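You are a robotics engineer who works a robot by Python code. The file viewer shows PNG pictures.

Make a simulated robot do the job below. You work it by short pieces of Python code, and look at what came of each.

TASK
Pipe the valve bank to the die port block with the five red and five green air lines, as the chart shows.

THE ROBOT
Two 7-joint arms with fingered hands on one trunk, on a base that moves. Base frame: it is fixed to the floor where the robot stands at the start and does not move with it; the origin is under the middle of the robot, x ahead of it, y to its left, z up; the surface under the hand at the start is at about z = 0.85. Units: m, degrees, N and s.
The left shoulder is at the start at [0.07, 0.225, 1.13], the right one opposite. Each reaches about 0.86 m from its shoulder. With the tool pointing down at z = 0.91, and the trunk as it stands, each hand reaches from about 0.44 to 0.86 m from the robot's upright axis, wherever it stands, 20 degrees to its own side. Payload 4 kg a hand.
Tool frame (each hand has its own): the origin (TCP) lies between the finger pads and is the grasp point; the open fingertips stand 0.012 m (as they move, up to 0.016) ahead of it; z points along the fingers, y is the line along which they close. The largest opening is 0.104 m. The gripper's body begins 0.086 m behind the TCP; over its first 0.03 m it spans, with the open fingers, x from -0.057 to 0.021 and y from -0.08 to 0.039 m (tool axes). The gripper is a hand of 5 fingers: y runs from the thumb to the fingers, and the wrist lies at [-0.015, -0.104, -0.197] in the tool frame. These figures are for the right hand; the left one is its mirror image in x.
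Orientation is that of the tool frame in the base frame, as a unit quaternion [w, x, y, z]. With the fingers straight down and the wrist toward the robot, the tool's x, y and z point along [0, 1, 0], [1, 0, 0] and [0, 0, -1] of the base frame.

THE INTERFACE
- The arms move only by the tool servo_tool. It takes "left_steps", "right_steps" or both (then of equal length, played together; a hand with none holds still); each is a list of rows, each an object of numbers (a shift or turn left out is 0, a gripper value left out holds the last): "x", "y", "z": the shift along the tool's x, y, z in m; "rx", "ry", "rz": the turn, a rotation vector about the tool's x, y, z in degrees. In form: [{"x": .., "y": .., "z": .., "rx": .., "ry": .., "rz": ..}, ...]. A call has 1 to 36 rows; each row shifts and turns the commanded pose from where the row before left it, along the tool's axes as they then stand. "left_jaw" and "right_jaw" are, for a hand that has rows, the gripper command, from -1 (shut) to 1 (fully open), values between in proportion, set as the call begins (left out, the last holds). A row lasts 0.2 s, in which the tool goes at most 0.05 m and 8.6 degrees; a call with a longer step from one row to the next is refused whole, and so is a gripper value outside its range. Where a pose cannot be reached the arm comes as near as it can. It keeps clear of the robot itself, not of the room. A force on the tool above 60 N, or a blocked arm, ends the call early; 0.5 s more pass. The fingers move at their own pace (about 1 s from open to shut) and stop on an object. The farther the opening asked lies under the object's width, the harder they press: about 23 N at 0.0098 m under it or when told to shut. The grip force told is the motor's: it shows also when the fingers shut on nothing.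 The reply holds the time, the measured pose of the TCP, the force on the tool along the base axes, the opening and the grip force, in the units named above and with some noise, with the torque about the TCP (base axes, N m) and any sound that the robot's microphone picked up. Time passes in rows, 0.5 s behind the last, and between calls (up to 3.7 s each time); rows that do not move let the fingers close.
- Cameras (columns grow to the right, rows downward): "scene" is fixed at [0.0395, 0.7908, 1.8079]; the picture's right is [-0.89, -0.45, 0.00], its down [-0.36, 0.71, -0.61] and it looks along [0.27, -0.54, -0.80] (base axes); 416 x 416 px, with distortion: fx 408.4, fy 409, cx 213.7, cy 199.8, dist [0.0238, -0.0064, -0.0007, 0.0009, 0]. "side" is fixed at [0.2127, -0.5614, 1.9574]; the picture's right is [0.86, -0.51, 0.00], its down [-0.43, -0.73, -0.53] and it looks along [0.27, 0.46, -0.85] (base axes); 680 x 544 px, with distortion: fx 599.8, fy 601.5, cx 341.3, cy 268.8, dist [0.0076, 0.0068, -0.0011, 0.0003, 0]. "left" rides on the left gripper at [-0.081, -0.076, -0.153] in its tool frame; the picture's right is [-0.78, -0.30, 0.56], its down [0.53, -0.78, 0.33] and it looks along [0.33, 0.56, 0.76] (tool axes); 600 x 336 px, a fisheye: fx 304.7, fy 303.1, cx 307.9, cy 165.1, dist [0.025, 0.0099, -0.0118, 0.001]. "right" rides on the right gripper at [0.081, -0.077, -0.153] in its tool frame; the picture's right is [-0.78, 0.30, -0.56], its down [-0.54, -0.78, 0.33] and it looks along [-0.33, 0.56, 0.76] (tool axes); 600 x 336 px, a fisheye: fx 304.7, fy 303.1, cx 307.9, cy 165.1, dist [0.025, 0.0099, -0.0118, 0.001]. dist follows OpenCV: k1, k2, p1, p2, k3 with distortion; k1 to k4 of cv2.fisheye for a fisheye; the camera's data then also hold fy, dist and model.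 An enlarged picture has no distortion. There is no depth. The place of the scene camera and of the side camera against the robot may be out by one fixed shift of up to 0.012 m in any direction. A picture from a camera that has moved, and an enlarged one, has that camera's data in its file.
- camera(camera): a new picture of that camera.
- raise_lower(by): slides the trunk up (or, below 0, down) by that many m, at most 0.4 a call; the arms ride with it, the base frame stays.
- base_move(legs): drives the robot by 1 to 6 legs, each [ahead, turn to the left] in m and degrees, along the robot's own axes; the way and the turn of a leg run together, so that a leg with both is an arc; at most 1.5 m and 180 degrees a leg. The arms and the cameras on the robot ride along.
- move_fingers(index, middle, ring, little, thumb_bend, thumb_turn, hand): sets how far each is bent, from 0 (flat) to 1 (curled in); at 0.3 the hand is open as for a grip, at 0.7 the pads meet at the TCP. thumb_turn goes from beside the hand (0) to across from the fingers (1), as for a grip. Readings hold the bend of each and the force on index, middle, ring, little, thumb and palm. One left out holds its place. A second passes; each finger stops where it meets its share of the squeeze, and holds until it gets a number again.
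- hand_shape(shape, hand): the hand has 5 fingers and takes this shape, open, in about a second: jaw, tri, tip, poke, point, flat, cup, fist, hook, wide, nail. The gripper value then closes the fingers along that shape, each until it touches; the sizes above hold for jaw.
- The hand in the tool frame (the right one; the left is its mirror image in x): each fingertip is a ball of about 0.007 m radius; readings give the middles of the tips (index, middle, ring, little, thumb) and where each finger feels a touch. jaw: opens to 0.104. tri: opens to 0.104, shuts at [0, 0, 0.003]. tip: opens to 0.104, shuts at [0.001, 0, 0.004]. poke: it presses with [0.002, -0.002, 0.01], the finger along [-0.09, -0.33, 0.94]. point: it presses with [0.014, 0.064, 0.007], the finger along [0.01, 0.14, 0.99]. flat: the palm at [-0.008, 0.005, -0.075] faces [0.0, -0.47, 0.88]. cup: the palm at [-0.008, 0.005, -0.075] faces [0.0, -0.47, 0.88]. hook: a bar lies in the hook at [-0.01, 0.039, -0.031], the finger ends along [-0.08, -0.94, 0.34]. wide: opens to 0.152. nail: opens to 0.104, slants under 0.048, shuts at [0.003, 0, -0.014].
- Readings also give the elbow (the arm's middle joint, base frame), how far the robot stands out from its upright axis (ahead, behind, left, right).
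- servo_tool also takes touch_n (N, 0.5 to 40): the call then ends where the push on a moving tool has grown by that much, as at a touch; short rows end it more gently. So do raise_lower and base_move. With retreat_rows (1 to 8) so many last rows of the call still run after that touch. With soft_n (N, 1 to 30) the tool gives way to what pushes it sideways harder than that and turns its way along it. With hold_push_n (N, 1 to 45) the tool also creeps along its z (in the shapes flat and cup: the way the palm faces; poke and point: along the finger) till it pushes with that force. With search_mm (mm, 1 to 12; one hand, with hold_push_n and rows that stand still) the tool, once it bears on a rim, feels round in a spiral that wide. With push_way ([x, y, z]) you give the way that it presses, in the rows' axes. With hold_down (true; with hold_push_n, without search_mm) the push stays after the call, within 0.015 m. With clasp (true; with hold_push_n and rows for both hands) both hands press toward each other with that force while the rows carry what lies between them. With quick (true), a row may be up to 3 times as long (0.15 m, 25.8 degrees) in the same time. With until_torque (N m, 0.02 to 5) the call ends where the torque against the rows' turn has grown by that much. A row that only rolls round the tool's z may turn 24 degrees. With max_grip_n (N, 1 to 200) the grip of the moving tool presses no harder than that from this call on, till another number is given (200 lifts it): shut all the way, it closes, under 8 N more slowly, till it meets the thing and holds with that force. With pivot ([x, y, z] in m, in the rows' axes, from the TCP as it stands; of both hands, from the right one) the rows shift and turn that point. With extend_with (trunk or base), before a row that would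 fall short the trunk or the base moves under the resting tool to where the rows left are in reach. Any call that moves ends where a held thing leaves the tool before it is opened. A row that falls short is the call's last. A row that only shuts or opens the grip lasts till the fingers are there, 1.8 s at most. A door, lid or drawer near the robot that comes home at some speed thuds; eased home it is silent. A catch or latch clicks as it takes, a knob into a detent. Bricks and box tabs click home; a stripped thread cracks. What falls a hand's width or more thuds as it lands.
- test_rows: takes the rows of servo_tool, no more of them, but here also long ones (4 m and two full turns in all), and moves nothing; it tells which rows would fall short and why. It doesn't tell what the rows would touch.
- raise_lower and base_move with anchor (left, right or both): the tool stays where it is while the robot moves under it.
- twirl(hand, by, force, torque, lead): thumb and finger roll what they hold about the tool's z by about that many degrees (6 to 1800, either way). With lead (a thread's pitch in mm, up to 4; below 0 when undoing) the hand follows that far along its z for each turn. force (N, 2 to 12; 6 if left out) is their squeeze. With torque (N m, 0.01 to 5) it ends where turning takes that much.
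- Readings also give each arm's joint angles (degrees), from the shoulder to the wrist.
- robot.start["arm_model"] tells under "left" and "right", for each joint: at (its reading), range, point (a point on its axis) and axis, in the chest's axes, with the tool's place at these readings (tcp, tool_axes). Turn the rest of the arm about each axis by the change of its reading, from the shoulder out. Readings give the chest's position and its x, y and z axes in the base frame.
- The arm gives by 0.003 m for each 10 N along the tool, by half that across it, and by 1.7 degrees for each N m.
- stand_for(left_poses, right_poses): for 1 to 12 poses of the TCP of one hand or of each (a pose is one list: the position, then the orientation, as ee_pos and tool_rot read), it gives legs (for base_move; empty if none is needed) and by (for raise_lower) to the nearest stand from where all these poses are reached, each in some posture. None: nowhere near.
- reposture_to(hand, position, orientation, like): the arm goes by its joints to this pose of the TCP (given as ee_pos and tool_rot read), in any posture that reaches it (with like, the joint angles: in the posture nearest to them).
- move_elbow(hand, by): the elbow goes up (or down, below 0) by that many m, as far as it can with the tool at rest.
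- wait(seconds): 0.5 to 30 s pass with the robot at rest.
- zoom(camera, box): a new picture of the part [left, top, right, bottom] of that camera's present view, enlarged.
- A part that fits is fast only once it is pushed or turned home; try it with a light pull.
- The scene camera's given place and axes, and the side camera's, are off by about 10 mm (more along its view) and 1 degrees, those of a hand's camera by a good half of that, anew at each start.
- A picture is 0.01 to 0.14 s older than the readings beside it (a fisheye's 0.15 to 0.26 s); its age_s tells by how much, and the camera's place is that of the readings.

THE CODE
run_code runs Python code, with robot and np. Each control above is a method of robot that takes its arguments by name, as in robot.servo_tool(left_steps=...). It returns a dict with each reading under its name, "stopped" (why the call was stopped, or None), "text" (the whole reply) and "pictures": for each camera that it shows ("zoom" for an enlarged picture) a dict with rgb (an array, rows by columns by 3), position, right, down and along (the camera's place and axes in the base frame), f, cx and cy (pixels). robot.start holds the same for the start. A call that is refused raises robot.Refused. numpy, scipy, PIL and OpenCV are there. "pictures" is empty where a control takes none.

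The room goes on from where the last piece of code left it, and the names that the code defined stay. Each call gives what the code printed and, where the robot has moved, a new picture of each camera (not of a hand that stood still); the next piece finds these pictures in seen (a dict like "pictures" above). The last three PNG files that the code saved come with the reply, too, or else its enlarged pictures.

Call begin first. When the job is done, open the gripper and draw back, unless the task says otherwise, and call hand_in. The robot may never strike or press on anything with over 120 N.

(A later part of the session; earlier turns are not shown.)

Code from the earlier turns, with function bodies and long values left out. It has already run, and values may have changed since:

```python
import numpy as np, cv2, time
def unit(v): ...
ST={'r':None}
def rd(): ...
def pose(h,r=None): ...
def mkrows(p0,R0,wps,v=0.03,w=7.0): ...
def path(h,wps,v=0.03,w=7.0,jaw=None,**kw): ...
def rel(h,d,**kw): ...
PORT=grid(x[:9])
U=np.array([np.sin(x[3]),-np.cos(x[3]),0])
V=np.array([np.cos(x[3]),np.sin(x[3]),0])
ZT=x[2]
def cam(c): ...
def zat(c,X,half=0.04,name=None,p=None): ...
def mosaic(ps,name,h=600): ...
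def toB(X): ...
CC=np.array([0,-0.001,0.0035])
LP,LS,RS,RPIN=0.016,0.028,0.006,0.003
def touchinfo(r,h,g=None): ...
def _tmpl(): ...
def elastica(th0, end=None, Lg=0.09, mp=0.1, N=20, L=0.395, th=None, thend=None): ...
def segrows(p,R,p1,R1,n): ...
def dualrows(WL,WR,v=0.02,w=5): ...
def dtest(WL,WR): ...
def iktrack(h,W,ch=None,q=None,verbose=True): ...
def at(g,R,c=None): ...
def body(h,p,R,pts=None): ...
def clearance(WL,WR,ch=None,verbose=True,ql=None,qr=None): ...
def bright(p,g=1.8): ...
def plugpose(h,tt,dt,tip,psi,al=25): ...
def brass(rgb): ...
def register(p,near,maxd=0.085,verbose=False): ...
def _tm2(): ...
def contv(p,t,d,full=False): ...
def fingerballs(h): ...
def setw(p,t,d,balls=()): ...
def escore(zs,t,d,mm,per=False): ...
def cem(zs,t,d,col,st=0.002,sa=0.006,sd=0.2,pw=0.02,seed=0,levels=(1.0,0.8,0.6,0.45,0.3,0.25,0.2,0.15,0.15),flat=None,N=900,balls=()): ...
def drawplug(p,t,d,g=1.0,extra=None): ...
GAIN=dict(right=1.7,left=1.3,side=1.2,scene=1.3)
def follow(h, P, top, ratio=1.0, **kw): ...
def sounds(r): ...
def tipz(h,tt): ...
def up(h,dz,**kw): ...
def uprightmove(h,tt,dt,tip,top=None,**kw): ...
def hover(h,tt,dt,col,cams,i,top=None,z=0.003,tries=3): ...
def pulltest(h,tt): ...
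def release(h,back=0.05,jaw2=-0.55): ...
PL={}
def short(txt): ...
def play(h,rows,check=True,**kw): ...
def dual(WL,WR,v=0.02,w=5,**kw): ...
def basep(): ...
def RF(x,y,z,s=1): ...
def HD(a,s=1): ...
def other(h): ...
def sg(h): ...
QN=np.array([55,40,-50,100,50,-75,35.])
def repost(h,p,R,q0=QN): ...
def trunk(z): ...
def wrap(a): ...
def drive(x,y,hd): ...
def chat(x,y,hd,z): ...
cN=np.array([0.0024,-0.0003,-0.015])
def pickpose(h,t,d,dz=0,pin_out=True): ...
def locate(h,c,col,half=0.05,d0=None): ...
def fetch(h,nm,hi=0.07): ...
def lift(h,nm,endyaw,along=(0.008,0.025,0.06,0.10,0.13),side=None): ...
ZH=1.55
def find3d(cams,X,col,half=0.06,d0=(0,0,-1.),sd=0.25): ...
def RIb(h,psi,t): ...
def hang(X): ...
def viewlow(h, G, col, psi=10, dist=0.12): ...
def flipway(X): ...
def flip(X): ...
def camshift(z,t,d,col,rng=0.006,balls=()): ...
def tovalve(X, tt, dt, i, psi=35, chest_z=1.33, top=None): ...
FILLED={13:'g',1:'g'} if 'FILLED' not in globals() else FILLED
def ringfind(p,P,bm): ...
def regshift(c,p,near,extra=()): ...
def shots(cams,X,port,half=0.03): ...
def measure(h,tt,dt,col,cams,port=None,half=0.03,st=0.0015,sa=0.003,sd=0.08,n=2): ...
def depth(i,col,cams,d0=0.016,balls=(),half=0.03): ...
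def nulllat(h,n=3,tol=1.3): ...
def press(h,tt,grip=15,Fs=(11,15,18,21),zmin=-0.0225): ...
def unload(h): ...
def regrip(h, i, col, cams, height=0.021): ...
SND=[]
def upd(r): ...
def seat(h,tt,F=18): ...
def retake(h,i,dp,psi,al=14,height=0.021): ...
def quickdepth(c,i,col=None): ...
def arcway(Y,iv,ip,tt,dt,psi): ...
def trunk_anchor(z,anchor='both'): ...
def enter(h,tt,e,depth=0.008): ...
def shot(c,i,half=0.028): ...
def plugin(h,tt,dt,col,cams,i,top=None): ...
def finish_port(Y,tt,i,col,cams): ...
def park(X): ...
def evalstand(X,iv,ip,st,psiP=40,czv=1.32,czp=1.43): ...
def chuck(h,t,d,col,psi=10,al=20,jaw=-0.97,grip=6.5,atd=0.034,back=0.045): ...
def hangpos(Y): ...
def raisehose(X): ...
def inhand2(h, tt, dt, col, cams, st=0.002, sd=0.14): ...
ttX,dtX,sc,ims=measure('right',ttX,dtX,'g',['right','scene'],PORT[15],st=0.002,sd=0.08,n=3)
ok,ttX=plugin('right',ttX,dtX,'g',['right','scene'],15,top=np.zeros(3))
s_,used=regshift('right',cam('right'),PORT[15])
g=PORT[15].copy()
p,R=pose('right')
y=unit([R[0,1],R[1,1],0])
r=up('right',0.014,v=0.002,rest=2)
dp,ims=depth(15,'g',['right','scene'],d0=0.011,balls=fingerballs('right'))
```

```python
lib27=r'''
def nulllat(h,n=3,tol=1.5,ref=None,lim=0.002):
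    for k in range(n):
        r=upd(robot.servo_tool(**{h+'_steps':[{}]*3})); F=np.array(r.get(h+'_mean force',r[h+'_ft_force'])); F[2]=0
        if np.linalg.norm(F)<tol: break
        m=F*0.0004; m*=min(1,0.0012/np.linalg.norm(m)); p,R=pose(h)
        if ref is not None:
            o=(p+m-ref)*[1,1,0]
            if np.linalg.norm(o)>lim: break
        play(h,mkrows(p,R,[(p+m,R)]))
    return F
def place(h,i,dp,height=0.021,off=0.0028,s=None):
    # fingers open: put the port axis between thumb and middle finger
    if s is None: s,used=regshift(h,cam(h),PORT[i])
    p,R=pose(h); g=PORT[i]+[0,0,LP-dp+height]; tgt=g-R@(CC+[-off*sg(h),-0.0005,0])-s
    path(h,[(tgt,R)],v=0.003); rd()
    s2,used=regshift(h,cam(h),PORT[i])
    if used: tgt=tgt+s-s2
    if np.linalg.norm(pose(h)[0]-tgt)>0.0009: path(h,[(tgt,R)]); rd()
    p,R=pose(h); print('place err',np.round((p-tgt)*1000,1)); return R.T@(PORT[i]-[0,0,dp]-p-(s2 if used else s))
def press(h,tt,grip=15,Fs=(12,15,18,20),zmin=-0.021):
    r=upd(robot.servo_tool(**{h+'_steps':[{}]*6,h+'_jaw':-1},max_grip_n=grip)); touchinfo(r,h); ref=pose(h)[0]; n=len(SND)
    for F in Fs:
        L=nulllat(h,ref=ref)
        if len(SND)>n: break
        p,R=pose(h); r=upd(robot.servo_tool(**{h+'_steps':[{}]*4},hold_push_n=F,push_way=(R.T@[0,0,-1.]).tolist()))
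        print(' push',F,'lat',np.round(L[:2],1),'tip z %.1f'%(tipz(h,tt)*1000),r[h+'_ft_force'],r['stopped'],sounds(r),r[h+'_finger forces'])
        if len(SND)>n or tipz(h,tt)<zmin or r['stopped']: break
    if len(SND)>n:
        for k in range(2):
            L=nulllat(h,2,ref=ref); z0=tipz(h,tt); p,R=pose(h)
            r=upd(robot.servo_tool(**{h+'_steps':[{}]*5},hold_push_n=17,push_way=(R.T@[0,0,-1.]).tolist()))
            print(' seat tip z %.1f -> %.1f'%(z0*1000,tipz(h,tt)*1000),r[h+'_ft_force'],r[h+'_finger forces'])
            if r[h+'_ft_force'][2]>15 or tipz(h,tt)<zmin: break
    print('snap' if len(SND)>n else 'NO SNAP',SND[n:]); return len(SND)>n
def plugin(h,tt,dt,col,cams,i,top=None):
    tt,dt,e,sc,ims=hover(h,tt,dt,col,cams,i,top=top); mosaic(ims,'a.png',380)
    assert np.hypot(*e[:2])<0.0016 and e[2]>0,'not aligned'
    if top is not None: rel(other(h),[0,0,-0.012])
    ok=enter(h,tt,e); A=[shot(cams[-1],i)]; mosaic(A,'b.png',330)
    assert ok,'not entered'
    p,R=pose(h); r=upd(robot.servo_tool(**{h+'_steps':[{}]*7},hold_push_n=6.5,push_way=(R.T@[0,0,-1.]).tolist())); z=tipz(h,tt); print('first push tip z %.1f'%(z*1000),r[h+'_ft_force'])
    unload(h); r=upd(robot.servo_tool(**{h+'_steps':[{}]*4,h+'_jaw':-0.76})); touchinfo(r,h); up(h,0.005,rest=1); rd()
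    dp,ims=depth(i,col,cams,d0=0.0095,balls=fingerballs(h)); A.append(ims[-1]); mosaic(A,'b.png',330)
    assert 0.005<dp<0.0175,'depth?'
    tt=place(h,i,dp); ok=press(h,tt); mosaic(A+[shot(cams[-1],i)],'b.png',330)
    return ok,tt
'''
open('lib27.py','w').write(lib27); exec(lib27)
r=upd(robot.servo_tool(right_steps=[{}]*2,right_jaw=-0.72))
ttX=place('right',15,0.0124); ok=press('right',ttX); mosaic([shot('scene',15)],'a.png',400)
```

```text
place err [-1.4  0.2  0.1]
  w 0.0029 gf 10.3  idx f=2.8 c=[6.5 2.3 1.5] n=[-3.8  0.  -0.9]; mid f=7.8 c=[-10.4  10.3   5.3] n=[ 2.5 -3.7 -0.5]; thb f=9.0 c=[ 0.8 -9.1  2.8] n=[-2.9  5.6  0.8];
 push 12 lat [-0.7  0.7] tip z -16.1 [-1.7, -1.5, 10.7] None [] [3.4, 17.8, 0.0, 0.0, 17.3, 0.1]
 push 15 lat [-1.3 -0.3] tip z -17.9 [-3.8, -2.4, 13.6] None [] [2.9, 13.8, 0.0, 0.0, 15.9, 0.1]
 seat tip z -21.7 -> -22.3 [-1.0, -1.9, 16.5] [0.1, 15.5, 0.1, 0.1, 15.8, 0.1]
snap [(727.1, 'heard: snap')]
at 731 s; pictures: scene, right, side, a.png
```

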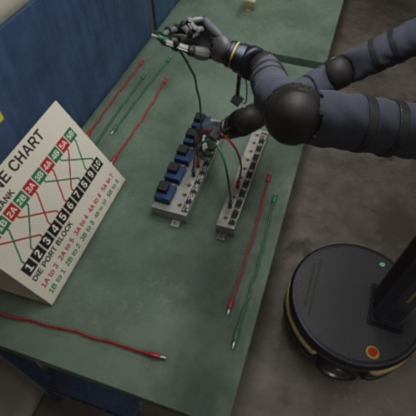

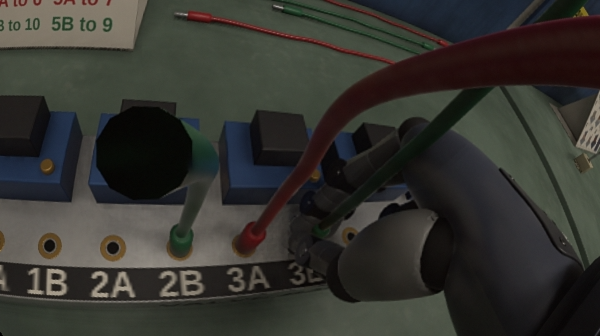

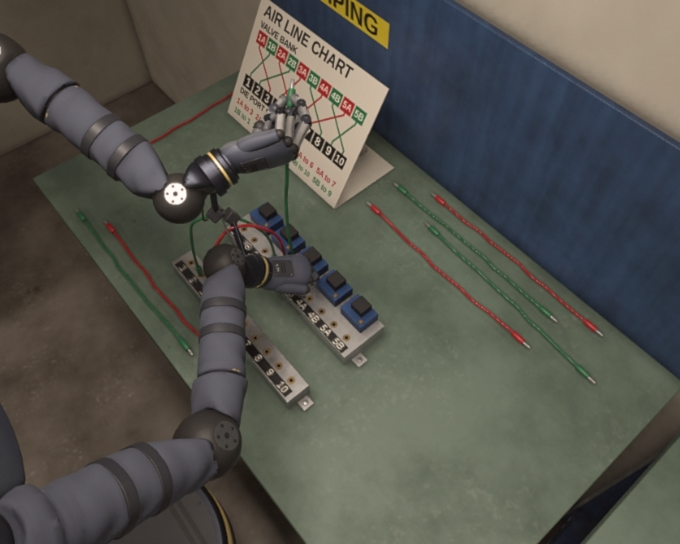

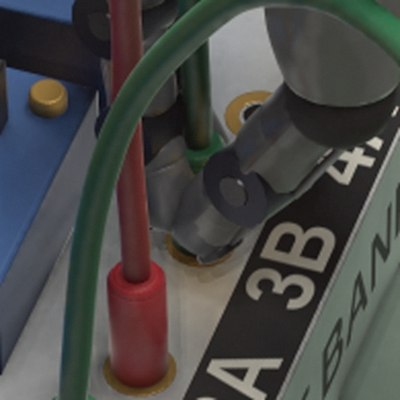

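```python
import glob, inspect
fs=sorted(glob.glob('lib*.py'),key=lambda s:int(''.join(c for c in s if c.isdigit()) or 0))
import types
names=[k for k,v in globals().items() if isinstance(v,types.FunctionType)]
import ast
DEFS={}
for f in fs:
    src=open(f).read()
    for nd in ast.parse(src).body:
        if isinstance(nd,ast.FunctionDef): DEFS[nd.name]=(f,ast.get_source_segment(src,nd))
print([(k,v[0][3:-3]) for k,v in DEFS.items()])
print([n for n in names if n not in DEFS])
def show(*ns):
    for n in ns: print(DEFS[n][1])
show('upd','rd','pose','goto','rel','path','dual','drive','trunk','trunk_anchor','park','repost')
```

```text
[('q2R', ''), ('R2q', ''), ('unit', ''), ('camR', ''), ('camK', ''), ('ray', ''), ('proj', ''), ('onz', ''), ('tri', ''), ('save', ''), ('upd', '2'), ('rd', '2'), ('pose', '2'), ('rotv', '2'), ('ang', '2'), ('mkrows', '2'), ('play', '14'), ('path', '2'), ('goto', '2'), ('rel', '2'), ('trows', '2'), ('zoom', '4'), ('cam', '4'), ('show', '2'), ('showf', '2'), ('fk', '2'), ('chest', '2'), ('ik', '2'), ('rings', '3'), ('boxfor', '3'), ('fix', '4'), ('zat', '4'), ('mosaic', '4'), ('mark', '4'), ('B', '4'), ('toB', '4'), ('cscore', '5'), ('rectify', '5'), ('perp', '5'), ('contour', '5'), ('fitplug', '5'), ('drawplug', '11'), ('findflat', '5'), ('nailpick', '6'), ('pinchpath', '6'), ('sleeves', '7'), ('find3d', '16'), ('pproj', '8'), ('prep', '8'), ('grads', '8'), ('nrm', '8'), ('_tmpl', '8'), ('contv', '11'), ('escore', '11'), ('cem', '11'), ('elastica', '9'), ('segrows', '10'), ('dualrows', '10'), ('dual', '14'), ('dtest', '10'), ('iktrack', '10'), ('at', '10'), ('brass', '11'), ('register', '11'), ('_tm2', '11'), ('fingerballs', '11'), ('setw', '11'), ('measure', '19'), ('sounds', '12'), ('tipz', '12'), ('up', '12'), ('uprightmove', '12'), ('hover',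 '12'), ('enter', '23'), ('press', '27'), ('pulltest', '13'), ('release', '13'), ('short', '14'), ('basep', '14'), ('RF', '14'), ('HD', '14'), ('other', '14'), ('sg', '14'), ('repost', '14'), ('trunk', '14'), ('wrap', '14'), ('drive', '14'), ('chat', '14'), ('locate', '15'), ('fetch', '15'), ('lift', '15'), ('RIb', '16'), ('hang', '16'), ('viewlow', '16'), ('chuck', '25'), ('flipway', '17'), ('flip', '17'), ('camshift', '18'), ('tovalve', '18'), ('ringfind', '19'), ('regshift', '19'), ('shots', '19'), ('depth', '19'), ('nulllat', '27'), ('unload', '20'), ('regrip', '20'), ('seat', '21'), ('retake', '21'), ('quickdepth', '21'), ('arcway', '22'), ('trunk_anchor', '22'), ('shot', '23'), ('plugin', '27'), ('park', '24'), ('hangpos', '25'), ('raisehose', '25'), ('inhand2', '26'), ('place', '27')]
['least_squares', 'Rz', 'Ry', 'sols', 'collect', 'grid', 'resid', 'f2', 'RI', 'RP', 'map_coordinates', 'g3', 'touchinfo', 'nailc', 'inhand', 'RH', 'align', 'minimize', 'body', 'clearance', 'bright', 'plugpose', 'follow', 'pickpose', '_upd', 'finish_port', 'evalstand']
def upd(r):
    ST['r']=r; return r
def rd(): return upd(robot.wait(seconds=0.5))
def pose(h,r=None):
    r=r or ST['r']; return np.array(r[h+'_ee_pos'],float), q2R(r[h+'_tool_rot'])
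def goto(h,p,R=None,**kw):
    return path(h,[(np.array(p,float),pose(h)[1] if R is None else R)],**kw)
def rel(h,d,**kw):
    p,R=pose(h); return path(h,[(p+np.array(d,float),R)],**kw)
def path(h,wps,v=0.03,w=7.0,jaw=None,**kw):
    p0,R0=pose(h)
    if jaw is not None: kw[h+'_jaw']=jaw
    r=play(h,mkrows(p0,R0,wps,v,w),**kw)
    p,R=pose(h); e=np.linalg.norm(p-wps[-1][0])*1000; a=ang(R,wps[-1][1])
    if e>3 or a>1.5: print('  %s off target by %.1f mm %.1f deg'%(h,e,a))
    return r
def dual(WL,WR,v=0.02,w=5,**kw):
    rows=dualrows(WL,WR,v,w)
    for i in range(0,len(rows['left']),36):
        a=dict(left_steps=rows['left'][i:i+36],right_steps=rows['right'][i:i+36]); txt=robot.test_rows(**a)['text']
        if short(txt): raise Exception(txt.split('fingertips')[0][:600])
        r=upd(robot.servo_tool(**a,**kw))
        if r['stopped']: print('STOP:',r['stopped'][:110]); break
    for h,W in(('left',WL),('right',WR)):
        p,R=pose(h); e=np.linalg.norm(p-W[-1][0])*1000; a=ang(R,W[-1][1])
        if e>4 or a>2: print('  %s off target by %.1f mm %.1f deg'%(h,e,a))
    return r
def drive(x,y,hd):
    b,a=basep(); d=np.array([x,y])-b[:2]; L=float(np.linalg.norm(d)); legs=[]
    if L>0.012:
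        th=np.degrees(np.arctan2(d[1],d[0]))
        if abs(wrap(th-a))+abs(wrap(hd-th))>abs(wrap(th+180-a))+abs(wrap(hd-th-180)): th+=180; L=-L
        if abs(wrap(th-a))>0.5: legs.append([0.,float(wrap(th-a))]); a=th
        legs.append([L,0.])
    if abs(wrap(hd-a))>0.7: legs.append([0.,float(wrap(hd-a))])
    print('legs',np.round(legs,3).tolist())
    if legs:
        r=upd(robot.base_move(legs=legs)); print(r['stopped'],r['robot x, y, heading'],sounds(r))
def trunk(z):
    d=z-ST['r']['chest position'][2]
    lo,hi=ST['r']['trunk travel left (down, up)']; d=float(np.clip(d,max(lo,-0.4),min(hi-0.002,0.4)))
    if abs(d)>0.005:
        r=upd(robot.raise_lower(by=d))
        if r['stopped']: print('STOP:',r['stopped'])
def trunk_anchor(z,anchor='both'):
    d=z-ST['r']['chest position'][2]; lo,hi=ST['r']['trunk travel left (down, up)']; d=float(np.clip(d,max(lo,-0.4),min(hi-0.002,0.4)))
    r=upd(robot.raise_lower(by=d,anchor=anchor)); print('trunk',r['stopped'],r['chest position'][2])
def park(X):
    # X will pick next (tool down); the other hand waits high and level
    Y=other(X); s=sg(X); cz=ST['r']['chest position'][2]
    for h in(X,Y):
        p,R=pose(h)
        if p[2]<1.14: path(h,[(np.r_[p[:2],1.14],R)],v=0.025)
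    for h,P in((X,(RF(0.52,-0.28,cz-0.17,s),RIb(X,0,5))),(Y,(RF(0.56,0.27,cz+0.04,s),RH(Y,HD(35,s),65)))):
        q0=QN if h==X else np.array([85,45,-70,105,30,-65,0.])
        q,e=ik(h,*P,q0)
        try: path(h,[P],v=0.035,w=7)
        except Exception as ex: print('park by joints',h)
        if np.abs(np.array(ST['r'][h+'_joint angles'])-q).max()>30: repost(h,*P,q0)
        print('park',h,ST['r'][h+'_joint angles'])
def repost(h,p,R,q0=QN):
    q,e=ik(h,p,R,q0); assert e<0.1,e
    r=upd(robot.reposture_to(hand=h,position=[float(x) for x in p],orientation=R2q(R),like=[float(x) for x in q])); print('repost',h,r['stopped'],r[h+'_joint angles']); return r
at 731 s; pictures: none, as the robot has not moved
```

```python
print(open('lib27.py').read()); show('pulltest','release','depth','place','finish_port','measure')
```

```text
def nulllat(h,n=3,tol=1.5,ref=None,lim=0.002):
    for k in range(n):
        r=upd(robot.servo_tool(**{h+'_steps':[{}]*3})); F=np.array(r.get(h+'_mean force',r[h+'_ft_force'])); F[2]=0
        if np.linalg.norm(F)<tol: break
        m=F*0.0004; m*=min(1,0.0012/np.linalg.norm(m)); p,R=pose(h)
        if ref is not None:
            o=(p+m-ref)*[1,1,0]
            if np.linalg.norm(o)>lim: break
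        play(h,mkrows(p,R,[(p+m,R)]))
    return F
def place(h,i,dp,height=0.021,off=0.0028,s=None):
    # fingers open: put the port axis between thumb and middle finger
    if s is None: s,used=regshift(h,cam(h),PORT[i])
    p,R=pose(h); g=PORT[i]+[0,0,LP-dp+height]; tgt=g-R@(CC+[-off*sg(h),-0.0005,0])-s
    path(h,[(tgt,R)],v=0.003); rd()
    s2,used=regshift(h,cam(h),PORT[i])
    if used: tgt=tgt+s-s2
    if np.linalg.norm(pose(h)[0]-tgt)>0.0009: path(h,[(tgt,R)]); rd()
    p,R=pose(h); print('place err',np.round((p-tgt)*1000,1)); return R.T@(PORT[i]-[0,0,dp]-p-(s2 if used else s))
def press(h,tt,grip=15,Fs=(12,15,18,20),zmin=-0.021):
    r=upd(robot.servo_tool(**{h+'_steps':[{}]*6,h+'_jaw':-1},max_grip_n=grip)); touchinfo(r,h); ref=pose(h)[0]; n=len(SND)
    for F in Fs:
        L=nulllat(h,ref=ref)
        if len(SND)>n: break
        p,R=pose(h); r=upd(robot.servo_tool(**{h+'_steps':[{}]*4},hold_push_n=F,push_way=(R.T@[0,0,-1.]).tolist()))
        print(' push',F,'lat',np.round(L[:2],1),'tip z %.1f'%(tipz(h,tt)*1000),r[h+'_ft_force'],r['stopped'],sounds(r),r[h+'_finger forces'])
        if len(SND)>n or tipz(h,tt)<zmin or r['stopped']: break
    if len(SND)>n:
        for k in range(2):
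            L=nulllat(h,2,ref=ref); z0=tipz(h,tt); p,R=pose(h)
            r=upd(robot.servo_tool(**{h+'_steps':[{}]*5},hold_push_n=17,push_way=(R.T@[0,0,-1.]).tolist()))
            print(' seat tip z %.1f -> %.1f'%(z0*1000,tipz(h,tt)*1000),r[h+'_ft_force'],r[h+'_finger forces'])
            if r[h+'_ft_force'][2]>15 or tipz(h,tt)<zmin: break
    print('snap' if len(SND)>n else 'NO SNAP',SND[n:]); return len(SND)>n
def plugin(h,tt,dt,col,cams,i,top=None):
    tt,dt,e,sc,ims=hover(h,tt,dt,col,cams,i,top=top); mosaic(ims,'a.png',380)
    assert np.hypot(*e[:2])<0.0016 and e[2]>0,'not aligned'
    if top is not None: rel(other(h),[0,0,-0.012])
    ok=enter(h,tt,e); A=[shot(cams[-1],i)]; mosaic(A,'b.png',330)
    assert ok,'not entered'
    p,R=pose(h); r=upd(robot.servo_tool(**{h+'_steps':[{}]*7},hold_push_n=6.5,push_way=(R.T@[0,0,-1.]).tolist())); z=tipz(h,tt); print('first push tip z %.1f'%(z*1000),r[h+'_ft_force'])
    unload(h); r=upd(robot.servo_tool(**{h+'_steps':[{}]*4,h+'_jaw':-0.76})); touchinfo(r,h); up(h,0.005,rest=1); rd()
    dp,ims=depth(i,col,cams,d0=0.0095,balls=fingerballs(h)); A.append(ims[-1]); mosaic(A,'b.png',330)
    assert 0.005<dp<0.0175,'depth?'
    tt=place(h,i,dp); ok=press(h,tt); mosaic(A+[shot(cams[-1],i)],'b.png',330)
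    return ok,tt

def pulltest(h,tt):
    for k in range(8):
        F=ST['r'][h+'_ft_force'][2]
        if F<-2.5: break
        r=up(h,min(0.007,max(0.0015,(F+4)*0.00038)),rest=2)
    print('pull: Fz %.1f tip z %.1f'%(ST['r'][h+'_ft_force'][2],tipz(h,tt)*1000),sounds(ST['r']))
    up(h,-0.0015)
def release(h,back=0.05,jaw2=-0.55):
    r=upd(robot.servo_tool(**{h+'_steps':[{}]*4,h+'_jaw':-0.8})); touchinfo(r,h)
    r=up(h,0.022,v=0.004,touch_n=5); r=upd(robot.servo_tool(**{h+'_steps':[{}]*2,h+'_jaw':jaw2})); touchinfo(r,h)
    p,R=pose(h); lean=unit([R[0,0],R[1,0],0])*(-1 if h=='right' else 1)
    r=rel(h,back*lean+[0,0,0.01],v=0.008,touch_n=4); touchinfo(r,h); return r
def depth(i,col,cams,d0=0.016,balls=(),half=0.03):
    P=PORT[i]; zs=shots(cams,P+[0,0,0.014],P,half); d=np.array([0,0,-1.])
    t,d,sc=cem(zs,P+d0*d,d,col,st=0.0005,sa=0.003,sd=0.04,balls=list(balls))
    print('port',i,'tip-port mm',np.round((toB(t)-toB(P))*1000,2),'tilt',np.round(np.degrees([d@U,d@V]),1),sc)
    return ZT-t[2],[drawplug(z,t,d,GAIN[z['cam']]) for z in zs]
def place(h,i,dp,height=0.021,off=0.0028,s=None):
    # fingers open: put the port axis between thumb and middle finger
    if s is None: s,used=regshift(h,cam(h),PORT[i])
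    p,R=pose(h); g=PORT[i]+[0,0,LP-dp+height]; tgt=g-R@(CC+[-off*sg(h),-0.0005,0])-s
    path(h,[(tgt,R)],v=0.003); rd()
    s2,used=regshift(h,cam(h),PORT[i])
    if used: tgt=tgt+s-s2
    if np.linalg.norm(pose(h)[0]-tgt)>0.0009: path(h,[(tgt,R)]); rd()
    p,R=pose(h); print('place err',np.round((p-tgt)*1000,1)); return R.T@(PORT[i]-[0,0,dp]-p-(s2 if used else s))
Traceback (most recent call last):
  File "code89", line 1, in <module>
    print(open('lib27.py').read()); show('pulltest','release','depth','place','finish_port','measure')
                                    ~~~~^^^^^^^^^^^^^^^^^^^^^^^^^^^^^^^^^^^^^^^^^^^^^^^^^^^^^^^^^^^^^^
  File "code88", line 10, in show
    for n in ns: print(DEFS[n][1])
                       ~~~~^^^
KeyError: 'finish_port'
at 731 s; pictures: none, as the robot has not moved
```

```python
show('fetch','lift','raisehose','viewlow','chuck','flip','hangpos','inhand2','tovalve','arcway')
```

```text
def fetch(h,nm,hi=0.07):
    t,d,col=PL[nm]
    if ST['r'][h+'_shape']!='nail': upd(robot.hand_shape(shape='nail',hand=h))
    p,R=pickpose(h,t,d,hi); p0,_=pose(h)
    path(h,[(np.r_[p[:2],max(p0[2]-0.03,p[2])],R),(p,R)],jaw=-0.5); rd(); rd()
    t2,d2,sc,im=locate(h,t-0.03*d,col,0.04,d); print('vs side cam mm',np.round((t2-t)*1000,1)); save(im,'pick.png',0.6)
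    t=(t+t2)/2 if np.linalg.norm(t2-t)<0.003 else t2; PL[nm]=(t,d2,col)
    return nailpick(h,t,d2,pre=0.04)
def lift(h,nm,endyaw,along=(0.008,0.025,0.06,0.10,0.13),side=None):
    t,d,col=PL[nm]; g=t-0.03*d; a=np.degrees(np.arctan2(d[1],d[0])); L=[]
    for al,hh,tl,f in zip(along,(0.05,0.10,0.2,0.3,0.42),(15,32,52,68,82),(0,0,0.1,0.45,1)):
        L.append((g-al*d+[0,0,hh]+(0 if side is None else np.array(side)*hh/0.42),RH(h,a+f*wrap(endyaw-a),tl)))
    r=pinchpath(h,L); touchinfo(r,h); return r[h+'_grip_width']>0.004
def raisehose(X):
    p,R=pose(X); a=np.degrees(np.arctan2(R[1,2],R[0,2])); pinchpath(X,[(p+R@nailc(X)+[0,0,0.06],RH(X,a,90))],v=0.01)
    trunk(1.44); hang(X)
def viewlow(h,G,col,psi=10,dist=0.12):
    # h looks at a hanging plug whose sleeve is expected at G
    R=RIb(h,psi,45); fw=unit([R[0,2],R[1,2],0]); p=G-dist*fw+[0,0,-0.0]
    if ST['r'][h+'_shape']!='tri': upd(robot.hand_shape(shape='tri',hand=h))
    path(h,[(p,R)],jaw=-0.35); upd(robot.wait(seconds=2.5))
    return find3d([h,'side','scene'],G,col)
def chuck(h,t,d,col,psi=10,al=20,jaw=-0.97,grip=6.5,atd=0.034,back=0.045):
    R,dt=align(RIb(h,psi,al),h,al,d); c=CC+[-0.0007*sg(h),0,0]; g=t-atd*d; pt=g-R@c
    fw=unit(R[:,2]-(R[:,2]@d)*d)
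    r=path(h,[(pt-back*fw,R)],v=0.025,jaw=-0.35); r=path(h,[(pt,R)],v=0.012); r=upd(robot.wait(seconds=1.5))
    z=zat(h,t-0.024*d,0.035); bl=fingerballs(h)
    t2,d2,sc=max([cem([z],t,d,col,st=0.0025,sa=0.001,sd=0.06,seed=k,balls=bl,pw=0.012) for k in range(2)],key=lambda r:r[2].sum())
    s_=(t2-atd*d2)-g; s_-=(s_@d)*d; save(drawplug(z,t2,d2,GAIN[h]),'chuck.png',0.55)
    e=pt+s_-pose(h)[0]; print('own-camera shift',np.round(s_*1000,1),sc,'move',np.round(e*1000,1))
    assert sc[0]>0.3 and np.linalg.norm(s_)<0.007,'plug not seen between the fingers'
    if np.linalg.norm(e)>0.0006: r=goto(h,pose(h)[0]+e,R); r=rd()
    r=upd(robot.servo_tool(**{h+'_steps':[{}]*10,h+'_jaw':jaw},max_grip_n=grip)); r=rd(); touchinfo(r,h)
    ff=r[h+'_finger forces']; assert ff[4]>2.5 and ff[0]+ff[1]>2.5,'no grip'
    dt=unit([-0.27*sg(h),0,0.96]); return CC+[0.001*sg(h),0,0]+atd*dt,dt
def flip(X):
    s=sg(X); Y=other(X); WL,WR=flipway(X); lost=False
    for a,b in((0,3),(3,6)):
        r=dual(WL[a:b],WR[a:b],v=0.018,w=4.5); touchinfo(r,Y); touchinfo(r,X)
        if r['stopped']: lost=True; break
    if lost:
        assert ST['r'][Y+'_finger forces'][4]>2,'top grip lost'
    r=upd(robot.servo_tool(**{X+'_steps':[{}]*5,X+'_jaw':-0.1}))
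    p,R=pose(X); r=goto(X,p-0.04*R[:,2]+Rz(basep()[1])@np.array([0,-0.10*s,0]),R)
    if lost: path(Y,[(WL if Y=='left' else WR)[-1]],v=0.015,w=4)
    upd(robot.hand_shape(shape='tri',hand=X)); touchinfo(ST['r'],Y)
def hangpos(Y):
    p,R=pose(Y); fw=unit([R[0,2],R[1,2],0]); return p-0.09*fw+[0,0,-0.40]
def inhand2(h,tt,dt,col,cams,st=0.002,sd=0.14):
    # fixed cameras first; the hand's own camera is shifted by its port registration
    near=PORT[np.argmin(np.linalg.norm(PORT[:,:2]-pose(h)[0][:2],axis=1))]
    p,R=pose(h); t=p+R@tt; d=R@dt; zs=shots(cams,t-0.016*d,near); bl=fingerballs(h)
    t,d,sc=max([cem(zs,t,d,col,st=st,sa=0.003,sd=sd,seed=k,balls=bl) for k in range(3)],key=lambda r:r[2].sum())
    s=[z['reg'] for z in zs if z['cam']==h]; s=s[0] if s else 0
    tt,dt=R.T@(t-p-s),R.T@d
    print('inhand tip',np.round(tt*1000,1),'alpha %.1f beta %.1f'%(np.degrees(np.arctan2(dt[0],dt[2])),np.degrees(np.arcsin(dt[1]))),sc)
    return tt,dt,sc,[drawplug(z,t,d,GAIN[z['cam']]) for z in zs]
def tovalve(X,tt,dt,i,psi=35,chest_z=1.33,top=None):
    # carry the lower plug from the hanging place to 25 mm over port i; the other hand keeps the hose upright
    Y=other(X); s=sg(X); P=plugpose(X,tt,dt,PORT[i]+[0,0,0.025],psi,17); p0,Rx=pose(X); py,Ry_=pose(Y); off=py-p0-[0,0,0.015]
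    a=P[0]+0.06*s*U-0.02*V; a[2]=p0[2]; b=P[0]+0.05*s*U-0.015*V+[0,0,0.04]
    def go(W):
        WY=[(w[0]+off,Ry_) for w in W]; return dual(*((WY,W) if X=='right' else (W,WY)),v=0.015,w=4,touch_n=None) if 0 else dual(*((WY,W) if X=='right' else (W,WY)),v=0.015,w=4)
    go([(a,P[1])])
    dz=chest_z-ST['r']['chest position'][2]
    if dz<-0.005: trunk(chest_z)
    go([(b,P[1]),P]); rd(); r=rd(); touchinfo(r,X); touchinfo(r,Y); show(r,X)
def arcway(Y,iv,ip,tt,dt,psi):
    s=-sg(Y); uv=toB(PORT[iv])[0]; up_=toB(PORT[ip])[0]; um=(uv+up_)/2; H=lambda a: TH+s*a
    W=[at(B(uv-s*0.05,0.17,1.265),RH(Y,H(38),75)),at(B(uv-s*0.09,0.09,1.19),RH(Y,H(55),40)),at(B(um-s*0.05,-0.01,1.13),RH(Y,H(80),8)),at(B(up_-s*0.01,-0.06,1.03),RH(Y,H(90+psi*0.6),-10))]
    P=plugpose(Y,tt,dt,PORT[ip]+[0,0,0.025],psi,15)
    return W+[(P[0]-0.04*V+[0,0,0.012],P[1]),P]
at 731 s; pictures: none, as the robot has not moved
```

```python
pr=show
exec(DEFS['show'][1])
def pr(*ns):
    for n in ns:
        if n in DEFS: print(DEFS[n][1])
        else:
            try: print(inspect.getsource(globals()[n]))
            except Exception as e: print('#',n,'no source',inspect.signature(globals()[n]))
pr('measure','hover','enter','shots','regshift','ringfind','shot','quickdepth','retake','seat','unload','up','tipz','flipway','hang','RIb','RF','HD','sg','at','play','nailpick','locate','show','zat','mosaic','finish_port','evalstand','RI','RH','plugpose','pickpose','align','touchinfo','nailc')
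```

```text
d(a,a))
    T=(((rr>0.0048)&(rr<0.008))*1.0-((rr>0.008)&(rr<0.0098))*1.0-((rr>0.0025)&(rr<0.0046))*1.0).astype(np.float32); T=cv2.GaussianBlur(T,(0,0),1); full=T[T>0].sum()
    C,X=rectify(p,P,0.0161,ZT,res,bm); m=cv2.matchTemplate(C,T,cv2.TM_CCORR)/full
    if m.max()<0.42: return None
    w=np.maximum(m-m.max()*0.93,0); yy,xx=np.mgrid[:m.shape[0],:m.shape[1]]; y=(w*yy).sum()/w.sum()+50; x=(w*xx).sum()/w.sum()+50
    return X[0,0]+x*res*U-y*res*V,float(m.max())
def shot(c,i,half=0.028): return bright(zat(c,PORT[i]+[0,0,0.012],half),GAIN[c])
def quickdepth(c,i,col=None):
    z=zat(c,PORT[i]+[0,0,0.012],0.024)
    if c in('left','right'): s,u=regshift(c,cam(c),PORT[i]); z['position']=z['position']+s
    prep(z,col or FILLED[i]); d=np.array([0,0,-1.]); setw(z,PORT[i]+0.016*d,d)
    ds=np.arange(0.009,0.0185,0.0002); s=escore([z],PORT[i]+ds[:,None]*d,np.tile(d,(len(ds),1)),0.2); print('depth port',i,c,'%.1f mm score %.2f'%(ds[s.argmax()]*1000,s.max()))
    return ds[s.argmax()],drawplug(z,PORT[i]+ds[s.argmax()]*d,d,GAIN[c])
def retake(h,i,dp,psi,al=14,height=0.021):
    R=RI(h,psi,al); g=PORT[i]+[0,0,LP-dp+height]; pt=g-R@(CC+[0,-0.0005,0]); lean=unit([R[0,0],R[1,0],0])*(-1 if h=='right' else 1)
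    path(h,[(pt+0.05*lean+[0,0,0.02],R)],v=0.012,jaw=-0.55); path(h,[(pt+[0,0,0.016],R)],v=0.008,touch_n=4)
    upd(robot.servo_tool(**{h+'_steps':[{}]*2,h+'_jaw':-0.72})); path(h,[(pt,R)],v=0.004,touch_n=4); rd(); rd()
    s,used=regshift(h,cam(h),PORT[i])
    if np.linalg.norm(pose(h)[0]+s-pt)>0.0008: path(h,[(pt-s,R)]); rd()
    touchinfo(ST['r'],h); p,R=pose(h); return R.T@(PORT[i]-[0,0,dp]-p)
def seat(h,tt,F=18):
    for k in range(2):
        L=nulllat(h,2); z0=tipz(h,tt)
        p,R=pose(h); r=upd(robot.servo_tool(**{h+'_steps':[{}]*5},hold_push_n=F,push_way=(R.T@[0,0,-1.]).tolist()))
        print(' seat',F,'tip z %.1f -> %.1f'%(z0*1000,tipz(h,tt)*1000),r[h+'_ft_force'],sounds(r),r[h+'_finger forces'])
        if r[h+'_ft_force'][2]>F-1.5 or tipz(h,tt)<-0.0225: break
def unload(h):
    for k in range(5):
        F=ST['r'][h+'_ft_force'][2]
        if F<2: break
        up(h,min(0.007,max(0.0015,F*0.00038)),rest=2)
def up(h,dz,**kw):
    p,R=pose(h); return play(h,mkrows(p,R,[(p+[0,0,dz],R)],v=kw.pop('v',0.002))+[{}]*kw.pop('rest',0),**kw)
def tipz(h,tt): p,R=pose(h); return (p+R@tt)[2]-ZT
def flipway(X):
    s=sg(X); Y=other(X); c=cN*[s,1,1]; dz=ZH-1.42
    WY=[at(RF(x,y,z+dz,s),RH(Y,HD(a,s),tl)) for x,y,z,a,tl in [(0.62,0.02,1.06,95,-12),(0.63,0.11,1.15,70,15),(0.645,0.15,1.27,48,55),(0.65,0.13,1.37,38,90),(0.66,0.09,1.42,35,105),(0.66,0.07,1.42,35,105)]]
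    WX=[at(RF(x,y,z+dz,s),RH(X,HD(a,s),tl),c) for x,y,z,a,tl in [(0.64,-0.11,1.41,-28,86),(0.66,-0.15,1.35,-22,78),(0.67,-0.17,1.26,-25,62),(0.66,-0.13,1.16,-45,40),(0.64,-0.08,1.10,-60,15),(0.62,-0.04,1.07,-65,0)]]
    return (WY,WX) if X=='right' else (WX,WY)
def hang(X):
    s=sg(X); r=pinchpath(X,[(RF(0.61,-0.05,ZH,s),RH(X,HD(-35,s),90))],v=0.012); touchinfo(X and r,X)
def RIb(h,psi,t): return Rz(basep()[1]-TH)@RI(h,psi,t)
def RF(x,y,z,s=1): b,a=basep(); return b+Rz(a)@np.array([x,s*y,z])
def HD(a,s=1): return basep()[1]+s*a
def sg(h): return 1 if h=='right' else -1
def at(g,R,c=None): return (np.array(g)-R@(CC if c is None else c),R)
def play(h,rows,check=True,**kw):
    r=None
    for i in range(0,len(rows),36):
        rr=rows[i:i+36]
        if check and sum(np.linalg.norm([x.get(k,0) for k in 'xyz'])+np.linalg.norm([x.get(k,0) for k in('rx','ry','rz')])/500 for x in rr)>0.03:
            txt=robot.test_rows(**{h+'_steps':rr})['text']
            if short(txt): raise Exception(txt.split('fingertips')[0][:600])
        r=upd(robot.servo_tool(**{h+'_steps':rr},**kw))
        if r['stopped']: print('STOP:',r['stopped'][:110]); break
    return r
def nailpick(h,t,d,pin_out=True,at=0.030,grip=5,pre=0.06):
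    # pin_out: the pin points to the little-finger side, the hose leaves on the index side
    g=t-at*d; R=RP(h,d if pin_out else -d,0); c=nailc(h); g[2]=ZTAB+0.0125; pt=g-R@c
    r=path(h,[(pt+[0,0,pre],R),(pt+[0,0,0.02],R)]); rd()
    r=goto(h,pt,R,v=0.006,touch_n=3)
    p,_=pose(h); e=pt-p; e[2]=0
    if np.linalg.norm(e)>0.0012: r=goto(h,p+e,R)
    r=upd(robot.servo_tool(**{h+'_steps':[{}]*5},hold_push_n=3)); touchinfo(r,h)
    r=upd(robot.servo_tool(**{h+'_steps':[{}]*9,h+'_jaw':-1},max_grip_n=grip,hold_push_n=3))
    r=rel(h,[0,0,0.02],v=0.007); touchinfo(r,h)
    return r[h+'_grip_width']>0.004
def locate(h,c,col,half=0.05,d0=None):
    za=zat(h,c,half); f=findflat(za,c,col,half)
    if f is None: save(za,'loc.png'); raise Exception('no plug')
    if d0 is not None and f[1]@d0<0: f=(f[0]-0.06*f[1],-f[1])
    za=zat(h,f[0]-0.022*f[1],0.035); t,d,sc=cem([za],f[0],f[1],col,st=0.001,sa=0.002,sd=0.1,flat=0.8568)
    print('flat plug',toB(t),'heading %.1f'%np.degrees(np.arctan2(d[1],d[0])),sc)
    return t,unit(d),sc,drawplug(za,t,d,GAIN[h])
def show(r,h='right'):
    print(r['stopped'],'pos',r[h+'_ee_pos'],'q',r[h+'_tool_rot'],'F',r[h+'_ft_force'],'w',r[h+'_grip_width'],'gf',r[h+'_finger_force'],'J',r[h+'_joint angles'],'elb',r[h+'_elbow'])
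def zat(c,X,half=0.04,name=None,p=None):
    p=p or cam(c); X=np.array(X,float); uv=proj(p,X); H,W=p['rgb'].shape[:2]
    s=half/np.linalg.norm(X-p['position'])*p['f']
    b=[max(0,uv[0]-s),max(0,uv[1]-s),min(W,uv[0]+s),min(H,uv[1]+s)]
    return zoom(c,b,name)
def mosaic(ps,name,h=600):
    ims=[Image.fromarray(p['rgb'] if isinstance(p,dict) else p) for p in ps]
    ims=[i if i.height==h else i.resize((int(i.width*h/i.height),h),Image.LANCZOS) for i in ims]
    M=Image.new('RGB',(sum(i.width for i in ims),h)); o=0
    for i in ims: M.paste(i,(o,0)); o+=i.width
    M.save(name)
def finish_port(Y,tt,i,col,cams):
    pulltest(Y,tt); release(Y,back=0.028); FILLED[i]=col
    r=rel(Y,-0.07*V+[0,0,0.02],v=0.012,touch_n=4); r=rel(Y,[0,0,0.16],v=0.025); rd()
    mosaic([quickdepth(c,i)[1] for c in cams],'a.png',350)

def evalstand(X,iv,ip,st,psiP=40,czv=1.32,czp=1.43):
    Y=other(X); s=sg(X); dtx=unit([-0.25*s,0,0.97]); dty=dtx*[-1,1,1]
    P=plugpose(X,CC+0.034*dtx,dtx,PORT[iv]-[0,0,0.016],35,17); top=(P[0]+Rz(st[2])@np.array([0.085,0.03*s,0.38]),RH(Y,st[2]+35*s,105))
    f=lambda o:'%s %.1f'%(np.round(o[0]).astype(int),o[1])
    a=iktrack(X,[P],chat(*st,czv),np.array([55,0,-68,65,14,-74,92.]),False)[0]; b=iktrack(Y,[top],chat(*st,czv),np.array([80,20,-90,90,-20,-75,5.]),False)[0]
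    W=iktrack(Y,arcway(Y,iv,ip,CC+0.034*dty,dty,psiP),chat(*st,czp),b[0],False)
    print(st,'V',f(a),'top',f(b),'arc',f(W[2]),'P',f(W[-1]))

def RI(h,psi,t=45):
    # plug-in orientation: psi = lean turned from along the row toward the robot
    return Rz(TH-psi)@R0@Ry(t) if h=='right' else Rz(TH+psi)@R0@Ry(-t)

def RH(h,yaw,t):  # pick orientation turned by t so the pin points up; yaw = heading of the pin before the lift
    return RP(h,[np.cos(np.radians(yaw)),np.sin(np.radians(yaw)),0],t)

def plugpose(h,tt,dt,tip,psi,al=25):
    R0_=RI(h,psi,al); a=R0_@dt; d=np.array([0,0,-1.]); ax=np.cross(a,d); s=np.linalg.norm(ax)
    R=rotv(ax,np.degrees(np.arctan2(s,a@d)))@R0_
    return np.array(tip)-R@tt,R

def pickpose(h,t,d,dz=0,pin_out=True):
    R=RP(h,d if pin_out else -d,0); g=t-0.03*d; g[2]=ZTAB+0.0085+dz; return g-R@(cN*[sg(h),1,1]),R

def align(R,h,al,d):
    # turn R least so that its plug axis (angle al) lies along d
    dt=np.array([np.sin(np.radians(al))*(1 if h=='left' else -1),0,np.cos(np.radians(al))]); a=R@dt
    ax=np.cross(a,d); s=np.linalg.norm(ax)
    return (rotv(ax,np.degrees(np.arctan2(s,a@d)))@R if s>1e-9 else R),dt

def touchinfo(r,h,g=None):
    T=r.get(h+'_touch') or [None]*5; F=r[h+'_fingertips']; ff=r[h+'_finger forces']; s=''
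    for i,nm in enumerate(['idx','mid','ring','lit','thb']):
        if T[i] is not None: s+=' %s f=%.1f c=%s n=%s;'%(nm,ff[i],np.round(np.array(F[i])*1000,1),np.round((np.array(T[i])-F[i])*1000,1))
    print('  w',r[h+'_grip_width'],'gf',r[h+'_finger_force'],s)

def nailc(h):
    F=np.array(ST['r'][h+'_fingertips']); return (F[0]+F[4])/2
at 731 s; pictures: none, as the robot has not moved
```

```python
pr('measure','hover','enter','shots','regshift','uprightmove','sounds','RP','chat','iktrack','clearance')
print(CC,cN,LP,ZH,QN,GAIN,PL,FILLED)
print(np.round([toB(p) for p in PORT],4))
```

```text
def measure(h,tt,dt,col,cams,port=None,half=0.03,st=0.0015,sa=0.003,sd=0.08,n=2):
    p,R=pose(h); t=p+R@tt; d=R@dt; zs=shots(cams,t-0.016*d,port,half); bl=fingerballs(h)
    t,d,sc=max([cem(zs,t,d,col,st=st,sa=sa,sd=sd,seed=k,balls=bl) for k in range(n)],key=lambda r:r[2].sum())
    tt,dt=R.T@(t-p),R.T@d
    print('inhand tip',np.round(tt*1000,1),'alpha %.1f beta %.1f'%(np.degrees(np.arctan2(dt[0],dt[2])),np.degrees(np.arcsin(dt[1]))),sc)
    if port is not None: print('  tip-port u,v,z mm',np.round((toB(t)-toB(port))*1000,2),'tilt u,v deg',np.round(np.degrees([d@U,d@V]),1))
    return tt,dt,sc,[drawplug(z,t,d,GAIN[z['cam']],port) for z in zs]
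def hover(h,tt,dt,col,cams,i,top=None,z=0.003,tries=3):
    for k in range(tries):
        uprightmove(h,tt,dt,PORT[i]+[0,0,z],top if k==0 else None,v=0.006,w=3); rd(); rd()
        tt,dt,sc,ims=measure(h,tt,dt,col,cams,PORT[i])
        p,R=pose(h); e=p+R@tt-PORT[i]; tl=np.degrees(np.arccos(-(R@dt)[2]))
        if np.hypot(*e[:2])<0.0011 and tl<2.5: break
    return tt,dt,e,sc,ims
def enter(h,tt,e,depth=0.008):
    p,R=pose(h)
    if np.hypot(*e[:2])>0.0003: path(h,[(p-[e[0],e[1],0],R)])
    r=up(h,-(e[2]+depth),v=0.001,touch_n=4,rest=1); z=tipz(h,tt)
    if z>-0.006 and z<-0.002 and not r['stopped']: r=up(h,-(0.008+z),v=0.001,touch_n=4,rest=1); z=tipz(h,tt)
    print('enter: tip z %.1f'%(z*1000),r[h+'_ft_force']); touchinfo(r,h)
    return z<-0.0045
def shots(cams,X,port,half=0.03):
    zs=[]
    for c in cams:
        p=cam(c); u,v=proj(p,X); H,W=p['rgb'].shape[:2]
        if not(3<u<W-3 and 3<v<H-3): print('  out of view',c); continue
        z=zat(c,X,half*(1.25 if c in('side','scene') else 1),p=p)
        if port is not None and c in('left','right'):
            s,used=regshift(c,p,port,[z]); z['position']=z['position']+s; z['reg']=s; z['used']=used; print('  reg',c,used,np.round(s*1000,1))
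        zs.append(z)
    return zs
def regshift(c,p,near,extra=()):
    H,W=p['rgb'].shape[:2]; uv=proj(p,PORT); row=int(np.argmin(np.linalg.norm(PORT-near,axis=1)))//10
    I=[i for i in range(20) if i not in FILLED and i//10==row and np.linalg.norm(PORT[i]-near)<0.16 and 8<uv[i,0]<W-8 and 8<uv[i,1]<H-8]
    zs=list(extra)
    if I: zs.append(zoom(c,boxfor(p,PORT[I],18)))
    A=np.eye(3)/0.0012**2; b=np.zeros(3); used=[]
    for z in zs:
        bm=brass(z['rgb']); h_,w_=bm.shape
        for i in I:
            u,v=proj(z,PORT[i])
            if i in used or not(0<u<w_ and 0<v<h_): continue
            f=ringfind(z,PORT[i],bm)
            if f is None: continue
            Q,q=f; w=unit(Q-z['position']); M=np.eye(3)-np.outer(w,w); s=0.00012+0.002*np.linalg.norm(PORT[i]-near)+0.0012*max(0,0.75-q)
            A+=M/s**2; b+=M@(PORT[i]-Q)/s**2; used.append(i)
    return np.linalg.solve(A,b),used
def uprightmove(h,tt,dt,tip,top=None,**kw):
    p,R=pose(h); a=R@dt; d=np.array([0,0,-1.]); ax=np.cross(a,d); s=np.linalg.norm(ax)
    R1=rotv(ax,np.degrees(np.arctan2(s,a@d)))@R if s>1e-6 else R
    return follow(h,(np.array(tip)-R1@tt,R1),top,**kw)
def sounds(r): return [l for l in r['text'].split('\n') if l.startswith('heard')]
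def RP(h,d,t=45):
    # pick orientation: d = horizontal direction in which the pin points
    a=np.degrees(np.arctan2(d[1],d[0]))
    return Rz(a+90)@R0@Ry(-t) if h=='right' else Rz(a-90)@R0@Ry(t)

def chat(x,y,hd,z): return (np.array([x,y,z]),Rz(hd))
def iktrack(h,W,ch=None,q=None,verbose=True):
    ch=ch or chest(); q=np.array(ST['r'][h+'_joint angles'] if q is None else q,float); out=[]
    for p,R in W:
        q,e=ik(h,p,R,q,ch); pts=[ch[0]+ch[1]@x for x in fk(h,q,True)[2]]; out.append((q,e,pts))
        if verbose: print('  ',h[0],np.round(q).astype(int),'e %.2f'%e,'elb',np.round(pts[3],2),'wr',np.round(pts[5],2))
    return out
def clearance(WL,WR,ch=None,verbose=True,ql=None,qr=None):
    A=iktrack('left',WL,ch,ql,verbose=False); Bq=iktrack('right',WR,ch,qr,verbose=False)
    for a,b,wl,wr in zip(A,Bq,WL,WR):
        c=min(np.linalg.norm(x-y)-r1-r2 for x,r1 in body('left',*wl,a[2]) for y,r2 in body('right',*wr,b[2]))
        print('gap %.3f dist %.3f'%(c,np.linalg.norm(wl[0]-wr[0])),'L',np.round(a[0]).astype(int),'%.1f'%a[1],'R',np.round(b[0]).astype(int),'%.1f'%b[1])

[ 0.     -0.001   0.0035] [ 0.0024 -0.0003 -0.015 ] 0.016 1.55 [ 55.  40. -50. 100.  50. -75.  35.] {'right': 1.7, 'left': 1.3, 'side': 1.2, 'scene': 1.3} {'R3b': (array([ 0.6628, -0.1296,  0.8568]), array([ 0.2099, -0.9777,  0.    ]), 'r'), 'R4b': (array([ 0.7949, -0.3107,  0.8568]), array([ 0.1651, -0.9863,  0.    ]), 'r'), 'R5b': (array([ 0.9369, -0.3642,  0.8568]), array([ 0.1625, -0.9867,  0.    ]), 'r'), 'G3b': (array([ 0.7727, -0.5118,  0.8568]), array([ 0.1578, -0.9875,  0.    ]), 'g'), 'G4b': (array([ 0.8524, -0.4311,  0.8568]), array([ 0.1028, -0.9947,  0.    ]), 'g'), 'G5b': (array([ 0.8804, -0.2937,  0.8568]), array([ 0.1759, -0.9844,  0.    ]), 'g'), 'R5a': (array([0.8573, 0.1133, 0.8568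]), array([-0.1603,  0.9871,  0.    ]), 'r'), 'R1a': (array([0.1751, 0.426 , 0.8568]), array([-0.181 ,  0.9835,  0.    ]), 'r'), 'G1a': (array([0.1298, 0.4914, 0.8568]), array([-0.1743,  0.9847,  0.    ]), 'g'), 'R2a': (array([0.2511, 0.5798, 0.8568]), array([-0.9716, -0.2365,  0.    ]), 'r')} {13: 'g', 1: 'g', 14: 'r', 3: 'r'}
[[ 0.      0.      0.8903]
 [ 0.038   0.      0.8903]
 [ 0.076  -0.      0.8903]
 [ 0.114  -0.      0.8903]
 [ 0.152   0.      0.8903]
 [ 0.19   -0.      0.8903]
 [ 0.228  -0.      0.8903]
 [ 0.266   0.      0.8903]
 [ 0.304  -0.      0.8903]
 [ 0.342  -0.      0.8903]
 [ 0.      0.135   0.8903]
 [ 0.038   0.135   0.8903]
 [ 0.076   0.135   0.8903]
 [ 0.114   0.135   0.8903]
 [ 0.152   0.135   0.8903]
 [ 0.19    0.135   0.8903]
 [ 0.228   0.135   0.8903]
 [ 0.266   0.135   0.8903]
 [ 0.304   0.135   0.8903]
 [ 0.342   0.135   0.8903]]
at 731 s; pictures: none, as the robot has not moved
```

```python
pulltest('right',ttX); release('right'); FILLED[15]='g'
r=rel('right',0.04*U-0.01*V+[0,0,0.02]); rd()
dp,ims=depth(15,'g',['right','scene']); print(dp)
mosaic(ims+[quickdepth('right',15)[1]],'a.png',350)
touchinfo(ST['r'],'left')
```

```text
pull: Fz -3.4 tip z -20.4 []
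  w 0.0096 gf 0.1 
  w 0.0209 gf 0.0 
  w 0.0209 gf 0.2 
  reg right [12, 16, 17, 18] [-1.  -0.7 -0. ]
port 15 tip-port mm [  0.06  -0.03 -16.65] tilt [-0.3  0. ] [0.55 0.42]
0.016647340256004894
depth port 15 right 17.2 mm score 0.37
  w 0.0047 gf 8.9  idx f=2.8 c=[-7.9  7.   3.2] n=[ 2.9 -1.  -2.4]; mid f=5.4 c=[10.3  8.8  3.7] n=[-4.4 -3.4  1.3]; thb f=5.8 c=[ 0.  -9.1  1.5] n=[0.5 5.5 1.8];
at 745 s; pictures: scene, right, side, a.png
```

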